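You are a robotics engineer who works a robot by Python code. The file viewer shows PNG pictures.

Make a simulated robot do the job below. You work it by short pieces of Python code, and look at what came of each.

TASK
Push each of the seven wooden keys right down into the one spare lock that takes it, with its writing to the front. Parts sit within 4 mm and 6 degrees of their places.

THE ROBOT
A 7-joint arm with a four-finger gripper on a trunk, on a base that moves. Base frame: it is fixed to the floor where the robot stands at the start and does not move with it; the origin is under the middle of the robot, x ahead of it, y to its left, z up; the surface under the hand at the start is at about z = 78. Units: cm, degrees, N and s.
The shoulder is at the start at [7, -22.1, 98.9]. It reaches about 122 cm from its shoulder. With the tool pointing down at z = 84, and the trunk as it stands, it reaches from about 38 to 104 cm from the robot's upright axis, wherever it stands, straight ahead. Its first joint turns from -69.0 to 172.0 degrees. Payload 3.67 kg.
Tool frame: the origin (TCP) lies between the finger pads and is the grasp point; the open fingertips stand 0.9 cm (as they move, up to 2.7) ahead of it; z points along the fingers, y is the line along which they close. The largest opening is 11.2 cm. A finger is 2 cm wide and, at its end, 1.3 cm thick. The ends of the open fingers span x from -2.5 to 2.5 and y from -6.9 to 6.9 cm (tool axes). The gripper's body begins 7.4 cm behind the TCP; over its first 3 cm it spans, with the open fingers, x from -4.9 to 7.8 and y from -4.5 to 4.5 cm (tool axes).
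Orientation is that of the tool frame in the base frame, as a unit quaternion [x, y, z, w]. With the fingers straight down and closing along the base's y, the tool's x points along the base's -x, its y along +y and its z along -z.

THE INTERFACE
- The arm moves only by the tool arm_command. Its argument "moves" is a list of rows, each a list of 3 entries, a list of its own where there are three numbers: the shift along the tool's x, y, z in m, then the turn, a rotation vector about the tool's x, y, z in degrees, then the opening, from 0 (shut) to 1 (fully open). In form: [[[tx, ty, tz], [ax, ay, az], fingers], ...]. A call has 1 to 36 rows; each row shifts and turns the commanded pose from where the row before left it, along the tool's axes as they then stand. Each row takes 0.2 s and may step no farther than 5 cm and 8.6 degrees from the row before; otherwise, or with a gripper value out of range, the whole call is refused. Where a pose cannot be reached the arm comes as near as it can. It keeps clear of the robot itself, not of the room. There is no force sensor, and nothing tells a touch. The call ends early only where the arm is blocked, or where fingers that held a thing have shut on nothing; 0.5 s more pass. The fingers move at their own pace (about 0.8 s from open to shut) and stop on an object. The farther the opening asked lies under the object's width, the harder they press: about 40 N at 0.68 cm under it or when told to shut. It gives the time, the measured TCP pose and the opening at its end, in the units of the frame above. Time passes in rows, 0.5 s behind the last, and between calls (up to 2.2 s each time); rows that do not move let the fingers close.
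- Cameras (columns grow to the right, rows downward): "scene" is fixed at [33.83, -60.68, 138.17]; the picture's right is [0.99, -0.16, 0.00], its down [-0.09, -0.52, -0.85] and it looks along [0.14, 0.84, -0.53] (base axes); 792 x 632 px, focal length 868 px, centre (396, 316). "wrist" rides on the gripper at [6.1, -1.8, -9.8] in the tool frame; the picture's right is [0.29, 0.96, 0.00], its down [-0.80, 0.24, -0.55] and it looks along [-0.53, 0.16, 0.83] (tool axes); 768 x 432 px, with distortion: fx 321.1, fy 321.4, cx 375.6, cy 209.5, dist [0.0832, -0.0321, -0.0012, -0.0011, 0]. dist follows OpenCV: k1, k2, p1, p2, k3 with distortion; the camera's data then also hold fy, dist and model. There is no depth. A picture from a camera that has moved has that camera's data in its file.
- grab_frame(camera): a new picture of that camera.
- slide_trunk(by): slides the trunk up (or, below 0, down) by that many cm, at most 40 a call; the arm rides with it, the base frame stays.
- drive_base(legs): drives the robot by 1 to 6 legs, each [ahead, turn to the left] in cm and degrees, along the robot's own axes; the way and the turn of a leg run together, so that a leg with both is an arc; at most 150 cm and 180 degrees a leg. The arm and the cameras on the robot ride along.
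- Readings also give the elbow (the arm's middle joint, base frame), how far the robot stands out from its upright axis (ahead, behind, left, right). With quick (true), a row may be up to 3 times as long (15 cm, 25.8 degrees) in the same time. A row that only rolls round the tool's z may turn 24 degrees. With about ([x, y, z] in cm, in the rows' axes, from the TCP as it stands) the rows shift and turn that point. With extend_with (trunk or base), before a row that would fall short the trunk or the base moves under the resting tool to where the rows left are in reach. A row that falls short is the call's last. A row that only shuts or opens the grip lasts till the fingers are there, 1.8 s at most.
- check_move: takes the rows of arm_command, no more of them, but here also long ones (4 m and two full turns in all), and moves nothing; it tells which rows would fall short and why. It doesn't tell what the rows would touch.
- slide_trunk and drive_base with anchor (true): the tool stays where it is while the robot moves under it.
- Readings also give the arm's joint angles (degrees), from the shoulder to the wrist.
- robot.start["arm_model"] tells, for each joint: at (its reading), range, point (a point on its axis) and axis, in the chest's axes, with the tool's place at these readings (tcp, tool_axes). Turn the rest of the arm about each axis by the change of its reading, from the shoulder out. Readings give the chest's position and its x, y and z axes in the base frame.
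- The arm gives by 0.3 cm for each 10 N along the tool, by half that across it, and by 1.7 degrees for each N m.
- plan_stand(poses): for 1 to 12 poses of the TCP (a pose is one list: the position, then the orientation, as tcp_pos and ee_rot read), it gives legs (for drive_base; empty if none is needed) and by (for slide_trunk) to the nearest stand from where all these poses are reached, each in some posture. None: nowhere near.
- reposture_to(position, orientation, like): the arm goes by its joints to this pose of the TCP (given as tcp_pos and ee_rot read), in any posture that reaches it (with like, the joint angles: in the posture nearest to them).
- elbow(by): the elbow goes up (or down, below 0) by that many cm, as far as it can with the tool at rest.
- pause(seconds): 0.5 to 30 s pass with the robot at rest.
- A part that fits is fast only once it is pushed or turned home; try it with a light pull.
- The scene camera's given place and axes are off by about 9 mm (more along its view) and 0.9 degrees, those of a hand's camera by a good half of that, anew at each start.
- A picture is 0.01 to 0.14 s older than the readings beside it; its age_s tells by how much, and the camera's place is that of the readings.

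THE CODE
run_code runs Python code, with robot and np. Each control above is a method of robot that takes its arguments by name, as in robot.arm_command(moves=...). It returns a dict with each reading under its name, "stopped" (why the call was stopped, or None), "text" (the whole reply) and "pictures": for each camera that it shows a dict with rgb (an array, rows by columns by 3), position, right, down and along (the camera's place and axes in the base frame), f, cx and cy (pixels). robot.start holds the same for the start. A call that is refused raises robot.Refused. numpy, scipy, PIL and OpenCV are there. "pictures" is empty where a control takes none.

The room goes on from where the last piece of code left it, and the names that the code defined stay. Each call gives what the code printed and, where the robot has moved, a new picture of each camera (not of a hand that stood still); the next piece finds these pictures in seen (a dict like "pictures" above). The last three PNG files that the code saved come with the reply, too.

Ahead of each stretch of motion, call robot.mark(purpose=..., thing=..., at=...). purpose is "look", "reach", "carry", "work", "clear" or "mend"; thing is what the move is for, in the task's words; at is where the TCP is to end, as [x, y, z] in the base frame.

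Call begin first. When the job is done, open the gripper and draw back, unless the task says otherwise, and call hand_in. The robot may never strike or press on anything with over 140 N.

Request:
begin()

```text
The code runs in /workdir/runs/start0.
time: 0.0
tcp_pos: [60.52, -19.79, 109.97]
ee_rot: [-0.001, 1.0, 0.001, 0.0]
opening: 11.18
joint angles: [169.6, 21.5, 21.0, 110.7, -25.5, -68.9, 28.2]
elbow: [19.22, -39.84, 146.54]
trunk travel left (down, up): [-43.7, 40.3]
robot x, y, heading: [-0.27, 0.08, -0.1]
stands out: [66.7, 28.0, 30.0, 48.7]
chest position: [0.14, 0.02, 98.93]
chest axes: [[1.0, 0.0, -0.0001], [0.0, 1.0, 0.0004], [0.0001, -0.0004, 1.0]]
at 0 s; pictures: scene, wrist
```

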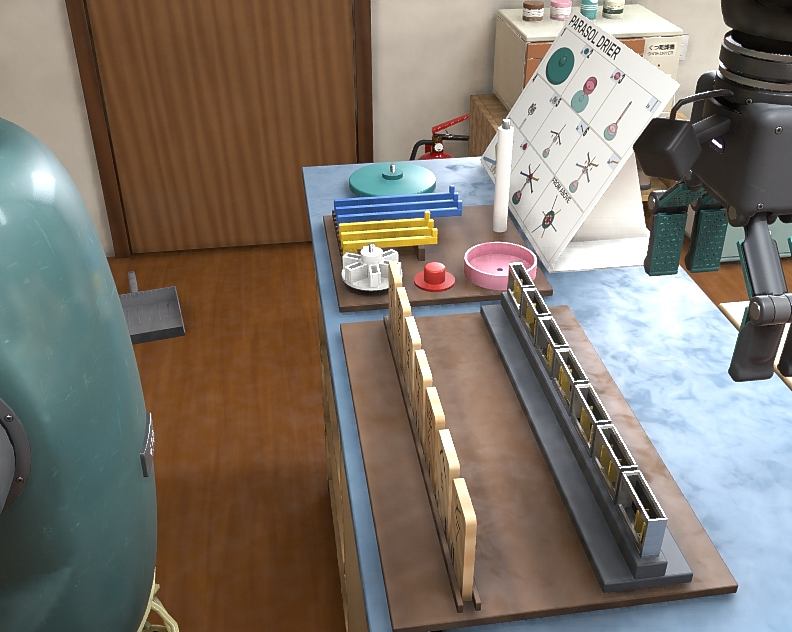

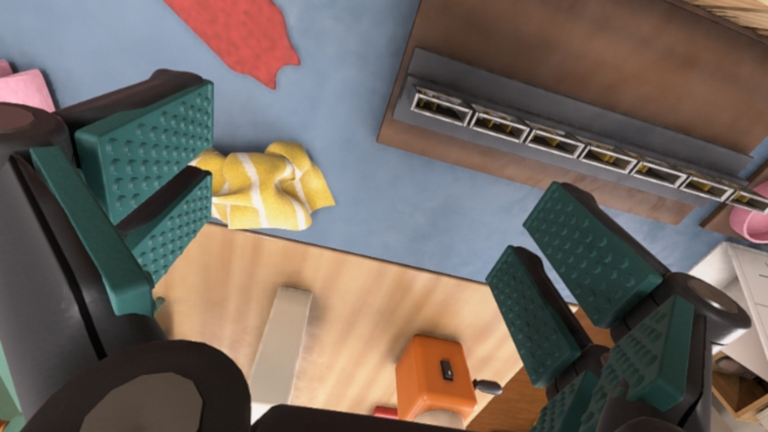

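```python
import cv2
from PIL import Image
S=robot.start
print({k:v for k,v in S.items() if k not in('pictures',)})
for n,p in S['pictures'].items():
    print(n,{k:v for k,v in p.items() if k!='rgb'})
def crop(img,x0,y0,x1,y1,s,name):
    c=img[y0:y1,x0:x1]
    c=cv2.resize(c,None,fx=s,fy=s,interpolation=cv2.INTER_CUBIC)
    Image.fromarray(c).save(name)
sc=S['pictures']['scene']['rgb']
crop(sc,370,250,530,632,3,'a.png')
crop(sc,470,250,710,600,3,'b.png')
crop(S['pictures']['wrist']['rgb'],390,60,768,240,4,'c.png')
```

```text
{'stopped': None, 'text': 'time: 0.0\ntcp_pos: [60.52, -19.79, 109.97]\nee_rot: [-0.001, 1.0, 0.001, 0.0]\nopening: 11.18\njoint angles: [169.6, 21.5, 21.0, 110.7, -25.5, -68.9, 28.2]\nelbow: [19.22, -39.84, 146.54]\ntrunk travel left (down, up): [-43.7, 40.3]\nrobot x, y, heading: [-0.27, 0.08, -0.1]\nstands out: [66.7, 28.0, 30.0, 48.7]\nchest position: [0.14, 0.02, 98.93]\nchest axes: [[1.0, 0.0, -0.0001], [0.0, 1.0, 0.0004], [0.0001, -0.0004, 1.0]]', 'time': 0.0, 'tcp_pos': [60.52, -19.79, 109.97], 'ee_rot': [-0.001, 1.0, 0.001, 0.0], 'opening': 11.18, 'joint angles': [169.6, 21.5, 21.0, 110.7, -25.5, -68.9, 28.2], 'elbow': [19.22, -39.84, 146.54], 'trunk travel left (down, up)': [-43.7, 40.3], 'robot x, y, heading': [-0.27, 0.08, -0.1], 'stands out': [66.7, 28.0, 30.0, 48.7], 'chest position': [0.14, 0.02, 98.93], 'chest axes': [[1.0, 0.0, -0.0001], [0.0, 1.0, 0.0004], [0.0001, -0.0004, 1.0]], 'arm_model': {'at': [169.6, 21.54, 20.98, 110.67, -25.51, -68.91, 28.18], 'range': [[-66.0, 170.0], [-23.0, 147.0], [-147.0, 147.0], [2.0, 144.0], [-164.0, 164.0], [-115.0, 115.0], [-172.0, 172.0]], 'point': [[6.99, -13.58, 0.01], [6.99, -22.11, 0.02], [9.61, -27.83, 14.29], [19.16, -39.97, 47.45], [33.58, -34.02, 45.01], [60.42, -19.62, 33.27], [60.42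, -19.62, 27.77]], 'axis': [[0.0, -1.0, 0.0004], [0.9836, -0.0001, -0.1805], [0.1679, -0.3668, 0.915], [-0.2903, 0.8686, 0.4015], [0.8222, 0.4411, -0.3597], [0.4729, -0.8811, 0.0004], [0.0003, -0.0003, -1.0]], 'slides': [False, False, False, False, False, False, False], 'tcp': [60.42, -19.63, 11.12], 'tool_axes': [[-1.0, -0.0007, -0.0003], [-0.0007, 1.0, -0.0003], [0.0003, -0.0003, -1.0]]}}
scene {'position': array([ 33.83, -60.68, 138.17]), 'right': array([ 0.9868, -0.1619,  0.    ]), 'down': array([-0.0859, -0.5236, -0.8476]), 'along': array([ 0.1373,  0.8364, -0.5306]), 'f': 868.2, 'cx': 396.0, 'cy': 316.0, 'age_s': 0.043}
wrist {'position': array([ 54.47, -21.53, 119.8 ]), 'right': array([-2.879e-01,  9.577e-01, -6.000e-04]), 'down': array([0.7975, 0.24  , 0.5535]), 'along': array([ 0.5302,  0.1588, -0.8328]), 'f': 321.1, 'cx': 375.6, 'cy': 209.5, 'fy': 321.4, 'dist': array([ 0.0832, -0.0321, -0.0012, -0.0011,  0.    ]), 'model': 'radial', 'age_s': 0.024}
at 0 s; pictures: a.png, b.png, c.png
```

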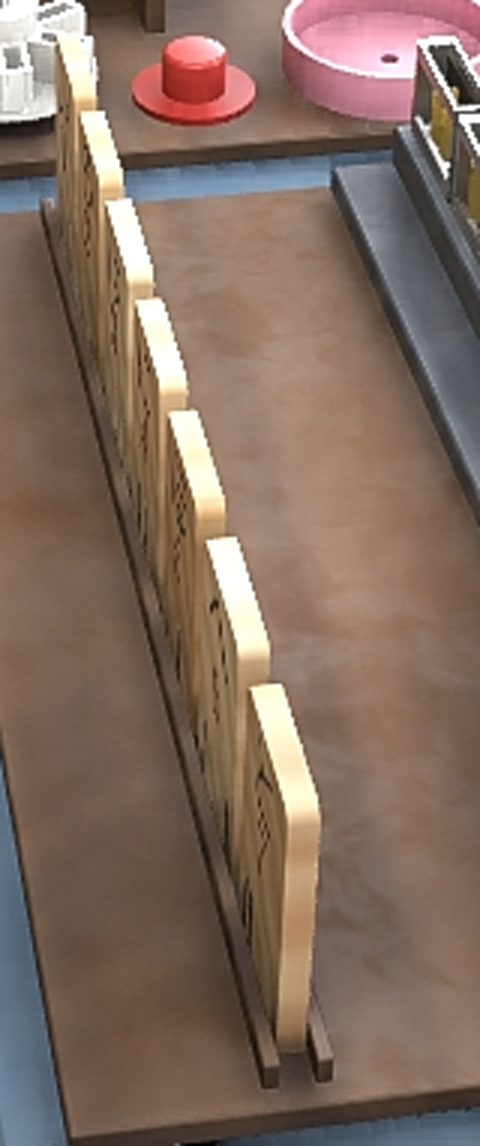

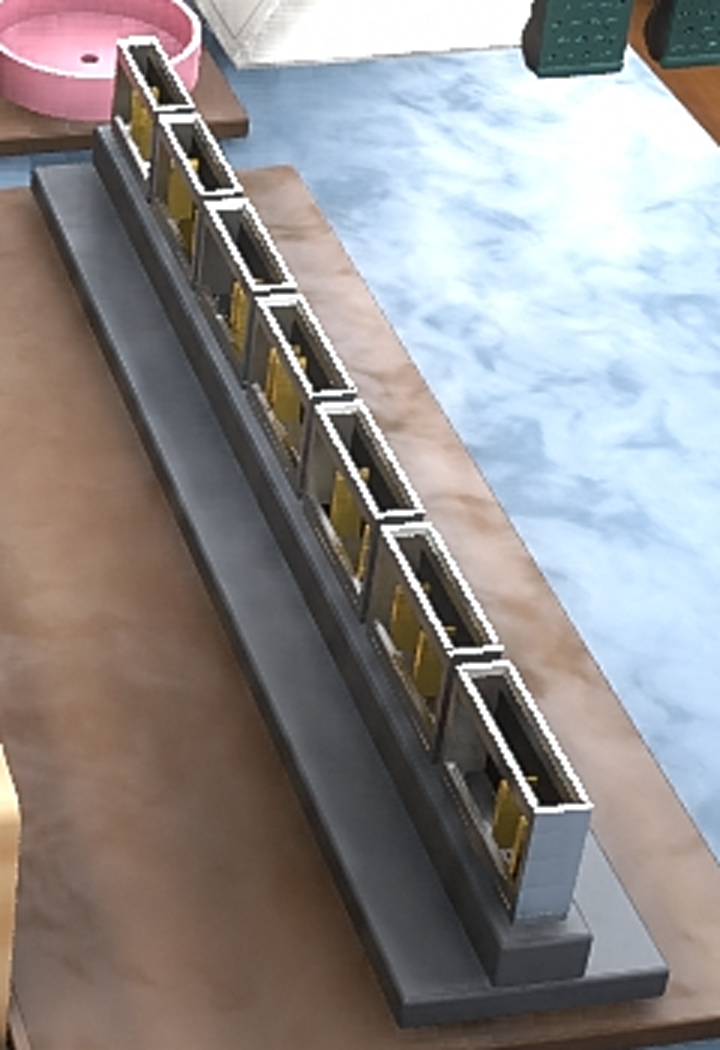

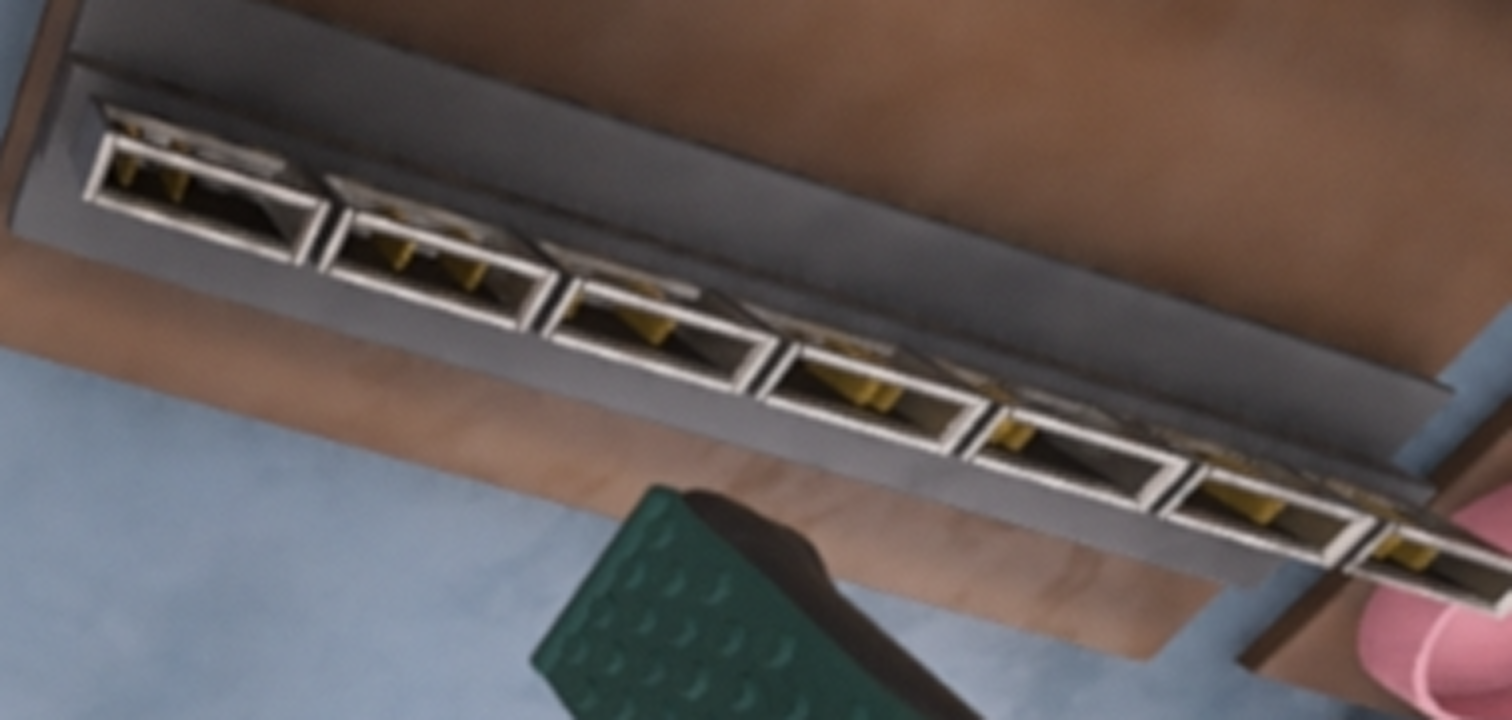

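```python
from scipy.spatial.transform import Rotation as Rot, Slerp
def camR(p): return np.array([p['right'],p['down'],p['along']],float)
def Kmat(p): return np.array([[p['f'],0,p['cx']],[0,p.get('fy',p['f']),p['cy']],[0,0,1.]])
def ray(p,uv):
    uv=np.array(uv,float).reshape(-1,1,2)
    n=cv2.undistortPoints(uv,Kmat(p),np.array(p.get('dist',np.zeros(5)),float)).reshape(-1,2)
    d=np.c_[n,np.ones(len(n))]@camR(p)
    return d/np.linalg.norm(d,axis=1)[:,None]
def onplane(p,uv,val,ax=2):
    d=ray(p,uv);o=np.array(p['position'],float)
    return o+d*((val-o[ax])/d[:,ax])[:,None]
def proj(p,P):
    P=np.array(P,float).reshape(-1,3)
    c=(P-p['position'])@camR(p).T
    x=c[:,0]/c[:,2];y=c[:,1]/c[:,2]
    k1,k2,p1,p2,k3=p.get('dist',np.zeros(5))
    r2=x*x+y*y;f=1+k1*r2+k2*r2**2+k3*r2**3
    xd=x*f+2*p1*x*y+p2*(r2+2*x*x);yd=y*f+p1*(r2+2*y*y)+2*p2*x*y
    return np.c_[p['f']*xd+p['cx'],p.get('fy',p['f'])*yd+p['cy']]
def tri(obs):
    A=np.zeros((3,3));b=np.zeros(3)
    for p,uv in obs:
        d=ray(p,uv)[0];M=np.eye(3)-np.outer(d,d);A+=M;b+=M@p['position']
    X=np.linalg.solve(A,b)
    return X,[np.round(proj(p,X)[0]-uv,1) for p,uv in obs]
np.set_printoptions(precision=2,suppress=True,linewidth=150)
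s0=S['pictures']['scene'];w0=S['pictures']['wrist']
# lock 1 top corners
print(tri([(s0,(470+592/3,250+808/3)),(w0,(390+85/4,60+198/4))]))
print(tri([(s0,(470+530/3,250+812/3)),(w0,(390+110/4,60+133/4))]))
print(tri([(s0,(470+457/3,250+665/3)),(w0,(390+330/4,60+203/4))]))
print(tri([(s0,(470+160/3,250+115/3)),(w0,(390+1375/4,60+517/4))]))
print('board',tri([(s0,(738,586)),(w0,(377,142))]))
print('base',tri([(s0,(470+32/3,250+168/3)),(w0,(390+1452/4,60+390/4))]))
print(onplane(s0,[(738,586),(392,627),(341,324),(568,306)],79))
print('rail',onplane(s0,[(370+270/3,250+1087/3),(370+325/3,250+1080/3),(370+45/3,250+215/3)],79))
for z in (87,88,89,90):
    print(z,onplane(s0,[(370+302/3,250+800/3),(370+266/3,250+686/3),(370+222/3,250+540/3),(370+70/3,250+40/3)],z).tolist())
```

```text
(array([ 62.45, -15.73,  88.81]), [array([-2.5, -0.2]), array([-1.4,  1.6])])
(array([ 60.83, -15.68,  88.89]), [array([-1.6, -0.2]), array([-1. ,  1.1])])
(array([ 60.89, -10.24,  89.11]), [array([-2.6, -0.6]), array([-1.9,  1.7])])
(array([60.34, 16.66, 91.28]), [array([-0.3, -0.5]), array([-0.9, -0.1])])
board (array([ 69.36, -17.01,  81.33]), [array([-2.4,  0.1]), array([-0.9,  1.3])])
base (array([57.75, 23.67, 85.04]), [array([ 0. , -0.1]), array([-0.1, -0. ])])
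[[ 71.03 -15.25  79.  ]
 [ 41.06 -14.61  79.  ]
 [ 41.96  31.84  79.  ]
 [ 71.75  31.38  79.  ]]
rail [[ 46.87 -14.08  79.  ]
 [ 48.43 -14.09  79.  ]
 [ 47.54  31.48  79.  ]]
87 [[48.079484666228765, -11.274242478274452, 87.0], [48.112988086139545, -6.748533130630797, 87.0], [48.22513551355684, -0.19888023778931796, 87.0], [48.72449247674804, 32.080651637095436, 87.0]]
88 [[47.801011250824644, -12.239764415380677, 88.0], [47.83385992342429, -7.802499651431447, 88.0], [47.94381568722194, -1.380844665426821, 88.0], [48.433413866688475, 30.267857976022633, 88.0]]
89 [[47.52253783542052, -13.205286352486908, 89.0], [47.55473176070904, -8.856466172232096, 89.0], [47.66249586088704, -2.562809093064317, 89.0], [48.142335256628904, 28.455064314949816, 89.0]]
90 [[47.24406442001641, -14.170808289593133, 90.0], [47.275603597993786, -9.910432693032746, 90.0], [47.38117603455214, -3.7447735207018056, 90.0], [47.85125664656934, 26.642270653877013, 90.0]]
at 0 s; pictures: none, as the robot has not moved
```

```python
R0=Rot.from_quat([0,1,0,0])
def ori(yaw=0,tilt=0):
    # yaw about base z, then tilt the fingers forward (toward +x) about base y
    return Rot.from_euler('y',-tilt,degrees=True)*Rot.from_euler('z',yaw,degrees=True)*R0
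cmd={'p':np.array(S['tcp_pos'],float),'R':Rot.from_quat(S['ee_rot']),'g':1.0}
def rows_from(poses,c=None):
    c=c or cmd
    p,R=c['p'],c['R'];rows=[]
    for P,Q,g in poses:
        t=R.inv().apply(P-p)/100;a=(R.inv()*Q).as_rotvec(degrees=True)
        rows.append([[float(v) for v in t],[float(v) for v in a],float(np.clip(g,0,1))]);p,R=P,Q
    return rows
def seg(p0,Q0,g0,p1,Q1,g1,v=3.5,w=7.0,nmin=2,ease=True):
    d=np.linalg.norm(p1-p0);a=np.degrees((Q0.inv()*Q1).magnitude())
    k=1.25 if ease else 1
    n=max(nmin,int(np.ceil(k*max(d/v,a/w))))
    u=np.arange(1,n+1)/n
    s=0.5*u+0.5*(3*u*u-2*u**3) if ease else u
    sl=Slerp([0,1],Rot.concatenate([Q0,Q1]))
    return [(p0+(p1-p0)*t,sl(min(t,1.0)),g0+(g1-g0)*t) for t in s]
def line(p,Q=None,g=None,c=None,**k):
    c=c or cmd
    return seg(c['p'],c['R'],c['g'],np.array(p,float),c['R'] if Q is None else Q,c['g'] if g is None else g,**k)
log=[]
def run(poses):
    r=robot.arm_command(moves=rows_from(poses))
    cmd.update(p=poses[-1][0].copy(),R=poses[-1][1],g=poses[-1][2])
    e=(Rot.from_quat(r['ee_rot'])*cmd['R'].inv()).as_rotvec(degrees=True)
    print('t',r['time'],'stopped',r['stopped'],'tcp',r['tcp_pos'],'err',np.array(r['tcp_pos'])-cmd['p'],'rot err',e,'open',r['opening'],'q',r['joint angles'])
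    log.append((dict(cmd),r));return r
L1=line([41,-3,96],ori(-17,20))
c1=dict(p=L1[-1][0],R=L1[-1][1],g=1)
L2=line([41,18,96],ori(-17,20),c=c1)
c2=dict(p=L2[-1][0],R=L2[-1][1],g=1)
L3=line([47.5,28,94],ori(-90,0),c=c2)
print(len(L1),len(L2),len(L3))
print(robot.check_move(moves=rows_from(L1+L2+L3))['text'])
P=lambda *a:np.array(a,float)
for yaw in(-90,90):
    way=[(P(47.5,28,94),ori(yaw),1),(P(47.5,28,88),ori(yaw),1),(P(47.5,28,100),ori(yaw),1),(P(62,-13,100),ori(yaw),1),(P(62,-13,89),ori(yaw),1),(P(47.5,-11,88),ori(yaw),1),(P(47.5,-11,100),ori(yaw),1),(P(62,26,100),ori(yaw),1),(P(62,26,89),ori(yaw),1)]
    print(yaw,robot.check_move(moves=rows_from(way))['text'])
```

```text
11 8 14
would fall short: row 11 (row 11: joint 1, 4 at its end (1 is at the shoulder); short by 1.2 cm and 1.0 degrees; another posture of the arm reaches the last pose; with extend_with the robot looks for a place from which the rows are in reach)
-90 every row is in reach
90 every row is in reach
at 0 s; pictures: scene, wrist
```

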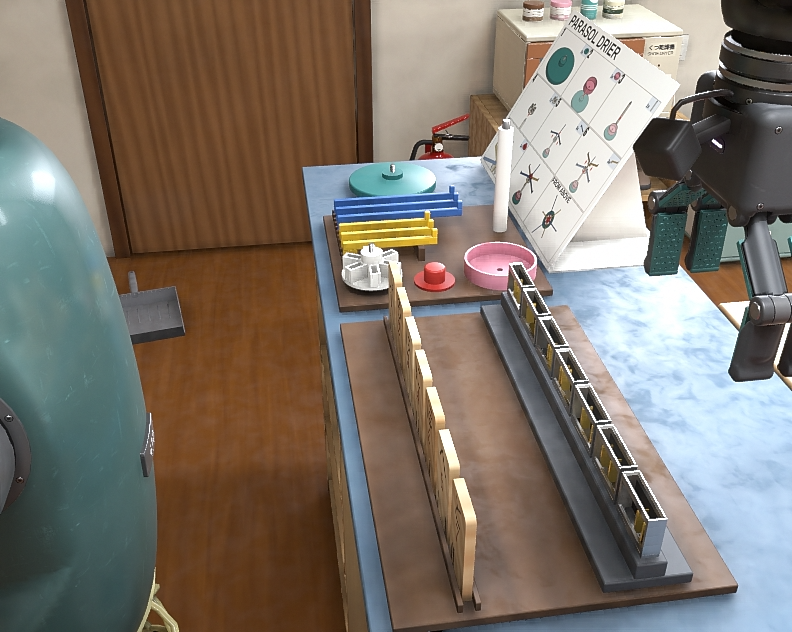

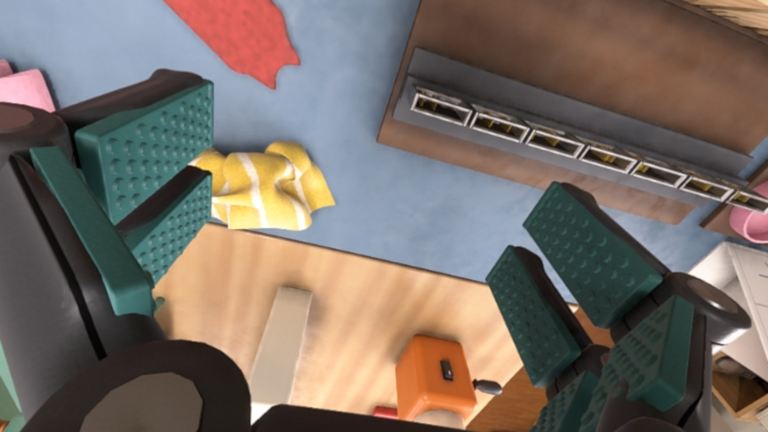

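```python
def endc(L): return dict(p=L[-1][0],R=L[-1][1],g=L[-1][2])
for x,y,z,t in[(43,-1,95,20),(42,-1,95,15),(43,-2,95,15),(44,-1,95,20),(41,-1,95,10)]:
    L1=line([x,y,z],ori(-17,t));L2=line([x,18,z],ori(-17,t),c=endc(L1));L3=line([47.5,28,94],ori(-90,0),c=endc(L2))
    print(x,y,z,t,robot.check_move(moves=rows_from(L1+L2+L3))['text'])
```

```text
43 -1 95 20 every row is in reach
42 -1 95 15 every row is in reach
43 -2 95 15 every row is in reach
44 -1 95 20 every row is in reach
41 -1 95 10 every row is in reach
at 0 s; pictures: scene, wrist
```

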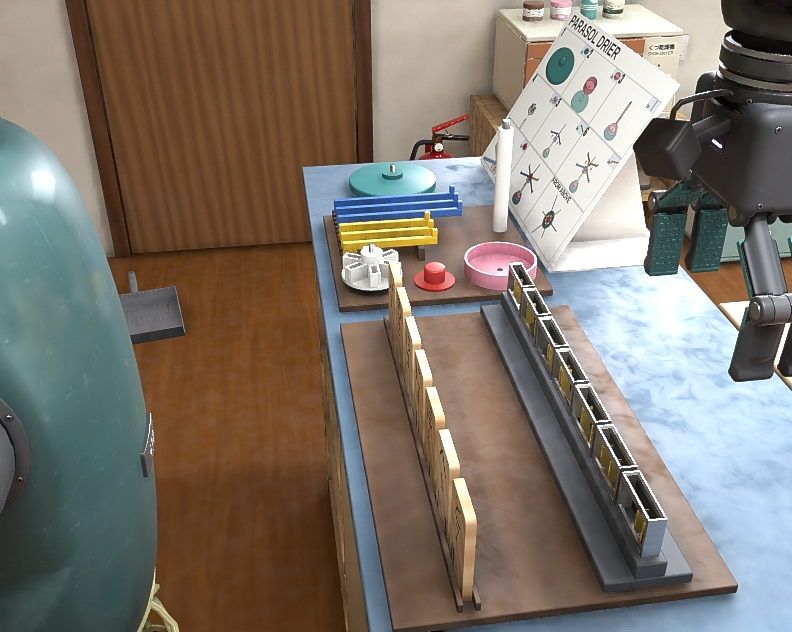

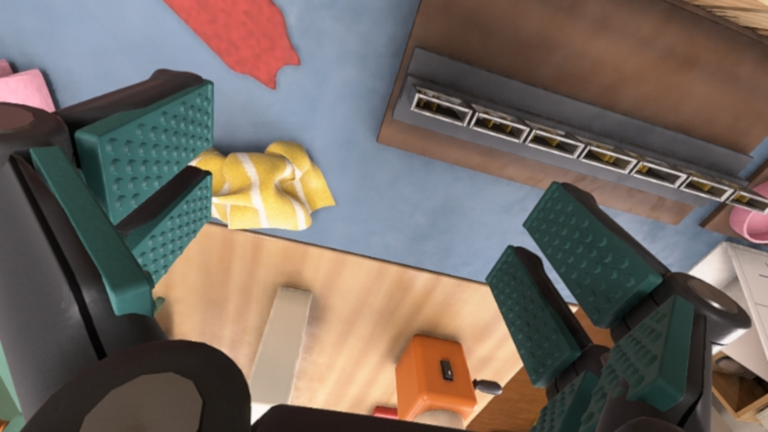

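```python
robot.mark(purpose='look',thing='slots of the wooden keys and wards of the spare locks',at=[43,-1.5,95.5])
r=run(line([43,-1.5,95.5],ori(-17,18)))
views={'w0':dict(w0,tcp=np.array(S['tcp_pos']),q=np.array(S['ee_rot']))}
def snap(name,n=4,scene=False):
    rs=[robot.grab_frame(camera='wrist') for i in range(n)]
    ps=[x['pictures']['wrist'] for x in rs]
    p=dict(ps[-1]);p['rgb']=np.mean([x['rgb'] for x in ps],0).round().astype(np.uint8)
    p['cmd']=dict(cmd);p['tcp']=np.array(log[-1][1]['tcp_pos']);p['q']=np.array(log[-1][1]['ee_rot'])
    views[name]=p;return p
print(r['text']);print(r['pictures'].keys())
g=robot.grab_frame(camera='wrist');print(g['text']);
views['w1']=dict(g['pictures']['wrist'],cmd=dict(cmd),tcp=np.array(r['tcp_pos']),q=np.array(r['ee_rot']))
print({k:v for k,v in views['w1'].items() if k!='rgb'})
crop(views['w1']['rgb'][::-1,::-1],0,0,768,432,2,'a.png')
```

```text
t 2.7 stopped None tcp [43.08, -1.44, 95.48] err [ 0.08  0.06 -0.02] rot err [-0.1   0.21 -0.01] open 11.18 q [169.7, 14.4, 45.1, 141.5, -51.2, -38.9, 99.6]
time: 2.7
tcp_pos: [43.08, -1.44, 95.48]
ee_rot: [0.146, 0.977, 0.022, 0.153]
opening: 11.18
joint angles: [169.7, 14.4, 45.1, 141.5, -51.2, -38.9, 99.6]
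elbow: [18.52, -32.45, 148.81]
joints allow a turn about the tool's z of: [70.0, -290.0]
trunk travel left (down, up): [-43.7, 40.3]
robot x, y, heading: [-0.27, 0.08, -0.1]
stands out: [47.6, 28.0, 30.0, 42.3]
chest position: [0.14, 0.01, 98.93]
chest axes: [[1.0, -0.0001, -0.0001], [0.0001, 1.0, 0.0005], [0.0001, -0.0005, 1.0]]
dict_keys([])
taken
{'position': array([ 34.04,  -1.28, 102.84]), 'right': array([ 0.01,  1.  , -0.  ]), 'down': array([ 0.62, -0.  ,  0.78]), 'along': array([ 0.78, -0.  , -0.62]), 'f': 321.1, 'cx': 375.6, 'cy': 209.5, 'fy': 321.4, 'dist': array([ 0.08, -0.03, -0.  , -0.  ,  0.  ]), 'model': 'radial', 'age_s': 0.055, 'cmd': {'p': array([43. , -1.5, 95.5]), 'R': Rotation.from_matrix(array([[-0.91,  0.28,  0.31],
                            [ 0.29,  0.96, -0.  ],
                            [-0.3 ,  0.09, -0.95]])), 'g': np.float64(1.0)}, 'tcp': array([43.08, -1.44, 95.48]), 'q': array([0.15, 0.98, 0.02, 0.15])}
at 3 s; pictures: scene, wrist, a.png
```

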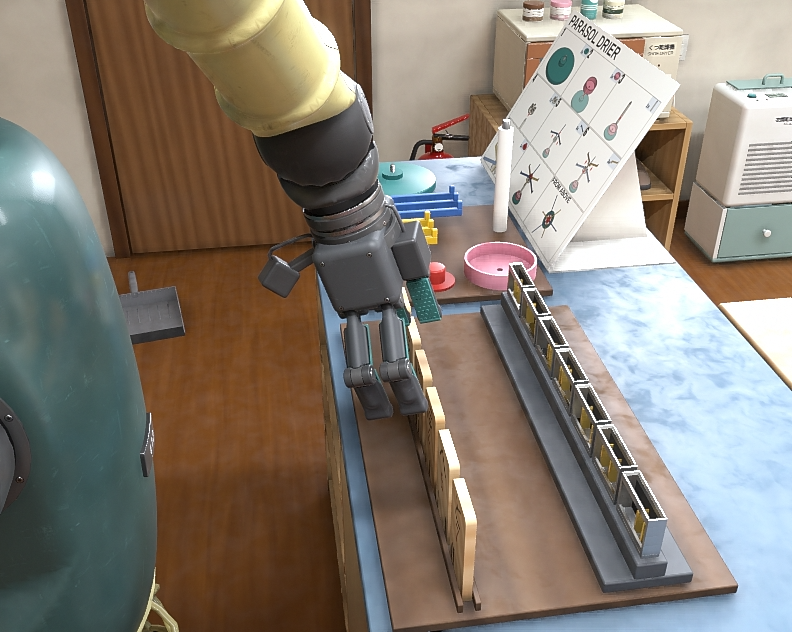

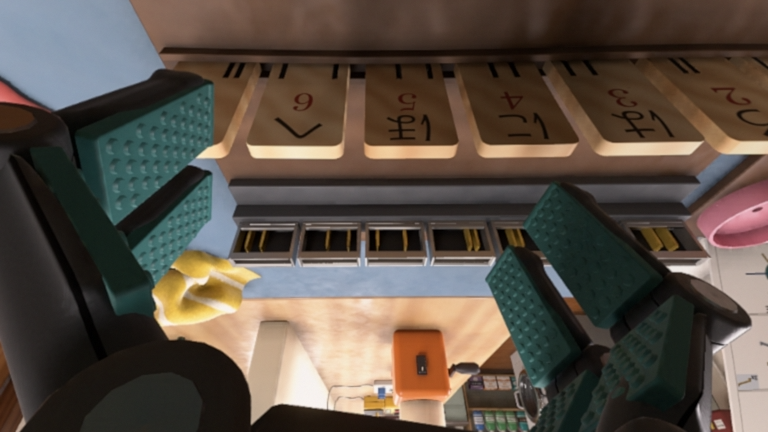

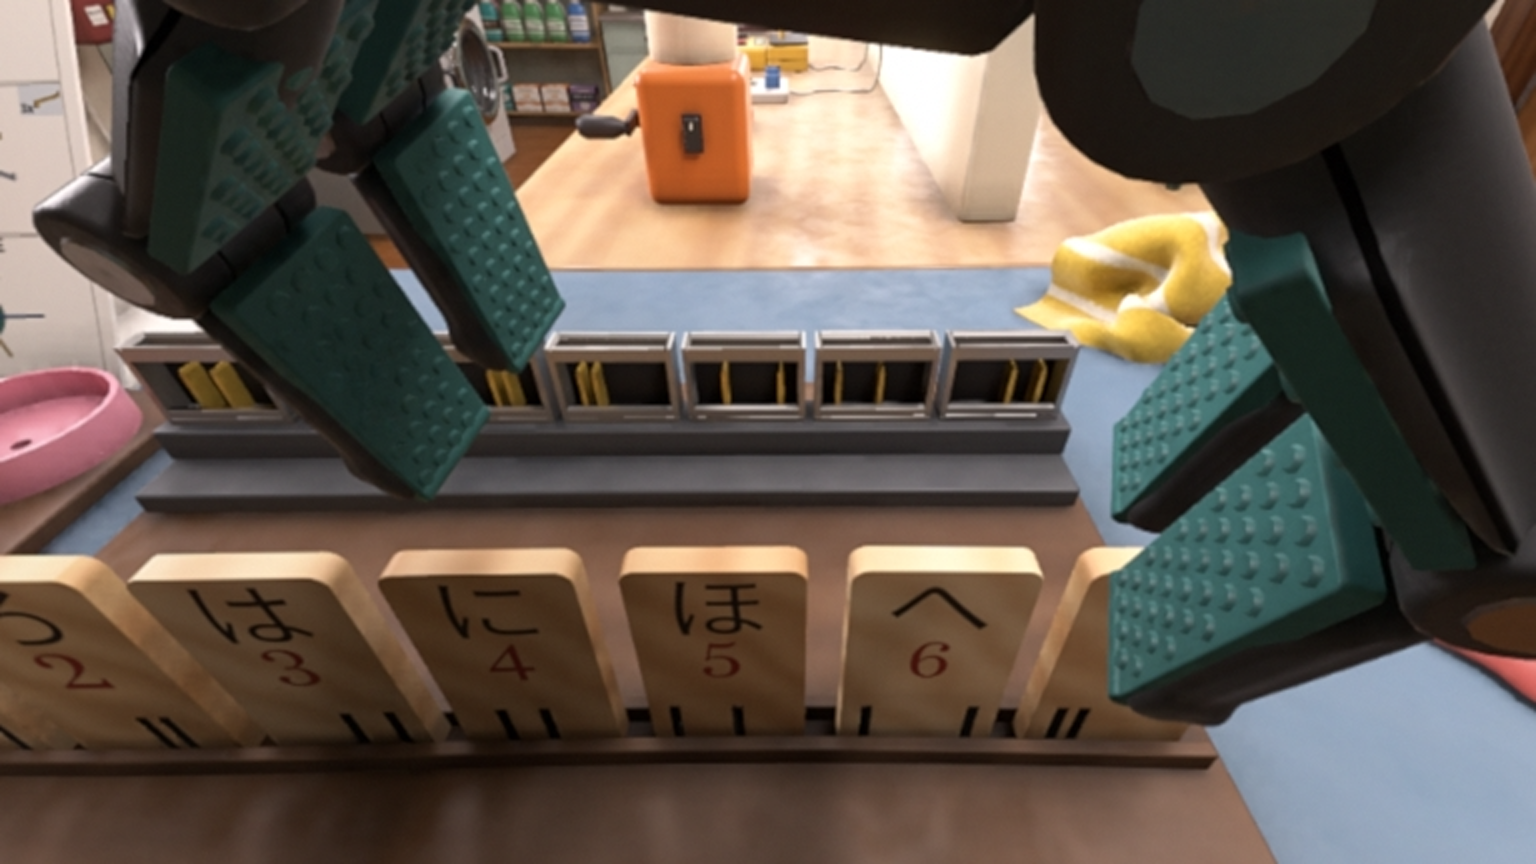

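```python
def snap(name,n=3):
    ps=[robot.grab_frame(camera='wrist')['pictures']['wrist'] for i in range(n)]
    p=dict(ps[-1]);p['rgb']=np.mean([x['rgb'] for x in ps],0).round().astype(np.uint8)
    p['cmd']=dict(cmd);p['tcp']=np.array(log[-1][1]['tcp_pos']);p['q']=np.array(log[-1][1]['ee_rot']);p['j']=log[-1][1]['joint angles']
    p['scene']=robot.grab_frame(camera='scene')['pictures']['scene']['rgb']
    views[name]=p;return p
np.set_printoptions(precision=3,suppress=True,linewidth=150)
snap('w1')
robot.mark(purpose='look',thing='slots of the wooden keys and wards of the spare locks',at=[43,19,95.5])
r=run(line([43,19,95.5],ori(-17,18)))
snap('w2')
crop(views['w2']['rgb'][::-1,::-1],0,0,768,432,2,'a.png')
```

```text
t 4.8 stopped None tcp [43.04, 19.22, 95.28] err [ 0.04  0.22 -0.22] rot err [-0.321  0.247 -0.049] open 11.18 q [152.4, 1.1, 67.0, 123.9, -56.5, -52.4, 118.4]
at 5 s; pictures: scene, wrist, a.png
```

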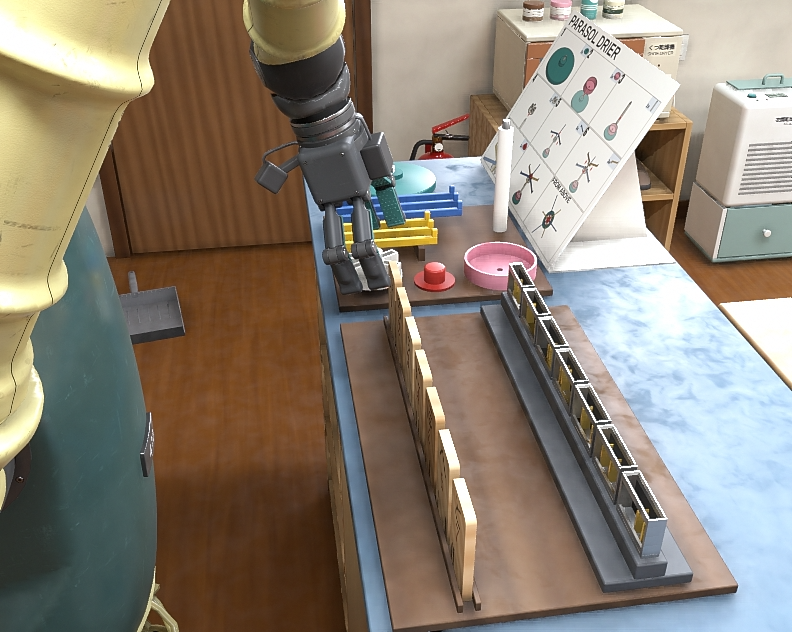

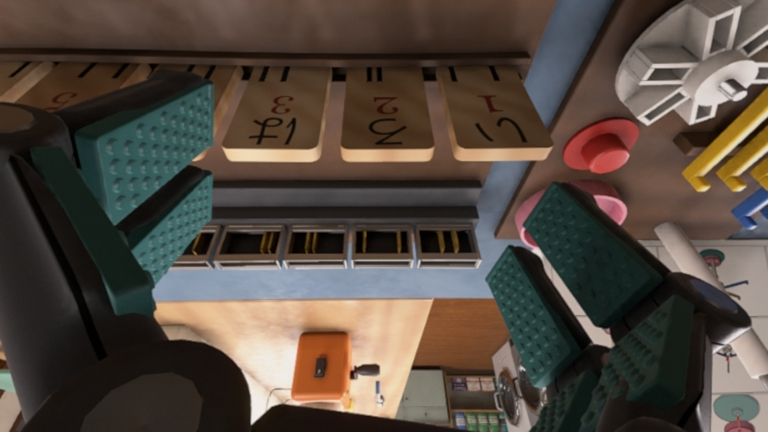

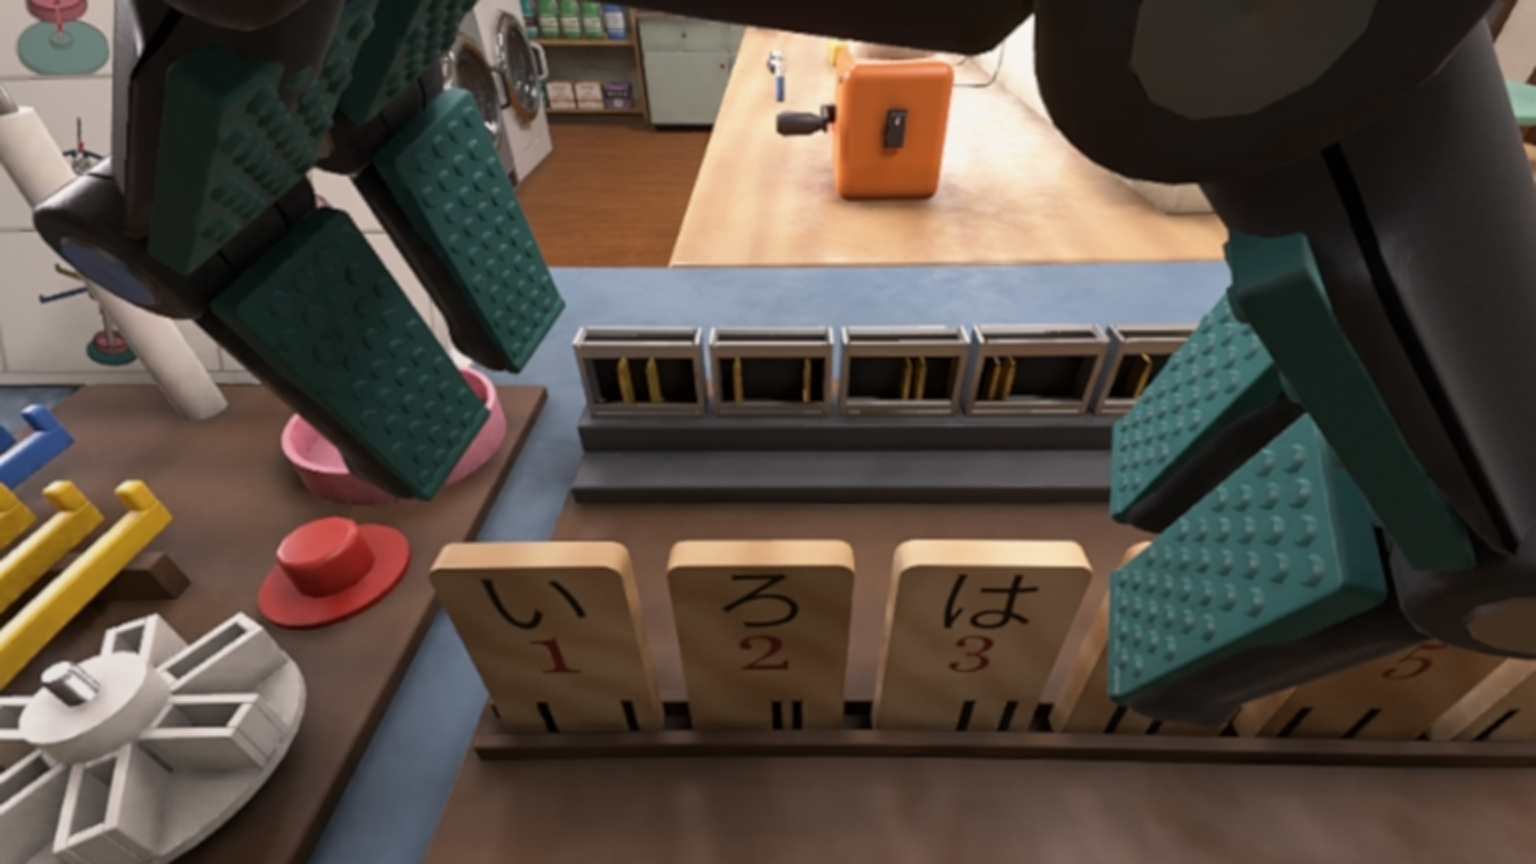

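```python
w1,w2=views['w1'],views['w2']
U=lambda x,y:(767-(x-0.5)/2,431-(y-0.5)/2)
print('key3 numeral',tri([(w1,U(292,667)),(w2,U(970,654))]))
print('key2 numeral',tri([(w1,U(73,671)),(w2,U(764,653))]))
print('key3 slot top',tri([(w1,U(391,713)),(w2,U(1015,702))]))
print('base corner',tri([(w1,U(137,497)),(w2,U(573,489))]))
print('lock4 top',tri([(w1,U(676,348)),(w2,U(1108,341))]))
print('lock1 top',tri([(w1,U(116,349)),(w2,U(573,343))]))
def rect(p,ax,val,ur,vr,s):
    us=np.arange(ur[0],ur[1],np.sign(ur[1]-ur[0])/s);vs=np.arange(vr[0],vr[1],np.sign(vr[1]-vr[0])/s)
    A,B=np.meshgrid(us,vs)
    if ax==0: X=np.stack([np.full_like(A,val),A,B],-1)
    elif ax==2: X=np.stack([B,A,np.full_like(A,val)],-1)
    else: X=np.stack([A,np.full_like(A,val),B],-1)
    uv=proj(p,X.reshape(-1,3)).reshape(*A.shape,2).astype(np.float32)
    return cv2.remap(p['rgb'],uv[...,0],uv[...,1],cv2.INTER_CUBIC)
xk=tri([(w1,U(292,667)),(w2,U(970,654))])[0][0]
xl=tri([(w1,U(676,348)),(w2,U(1108,341))])[0][0]
gam=lambda im,g=0.7:(255*(im/255.)**g).astype(np.uint8)
Image.fromarray(gam(np.vstack([rect(w2,0,xk,(33,6),(91,78),55),rect(w1,0,xk,(11,-16),(91,78),55)]))).save('a.png')
Image.fromarray(gam(np.vstack([rect(w2,0,xl,(33,6),(90,78),55),rect(w1,0,xl,(12,-15),(90,78),55)]))).save('b.png')
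```

```text
key3 numeral (array([45.648, 13.364, 85.203]), [array([-0.3,  1.5]), array([-0.2, -1.5])])
key2 numeral (array([45.691, 19.726, 85.139]), [array([-0.4,  1.6]), array([ 0. , -1.5])])
key3 slot top (array([45.626, 11.432, 82.55 ]), [array([-0.3,  1.6]), array([-0.2, -1.6])])
base corner (array([57.868, 29.553, 80.829]), [array([-0.,  1.]), array([ 0., -1.])])
lock4 top (array([61.16 ,  3.722, 87.238]), [array([0.1, 1.4]), array([ 0.1, -1.4])])
lock1 top (array([60.994, 29.029, 87.221]), [array([0.4, 2. ]), array([-0.1, -2. ])])
at 5 s; pictures: a.png, b.png
```

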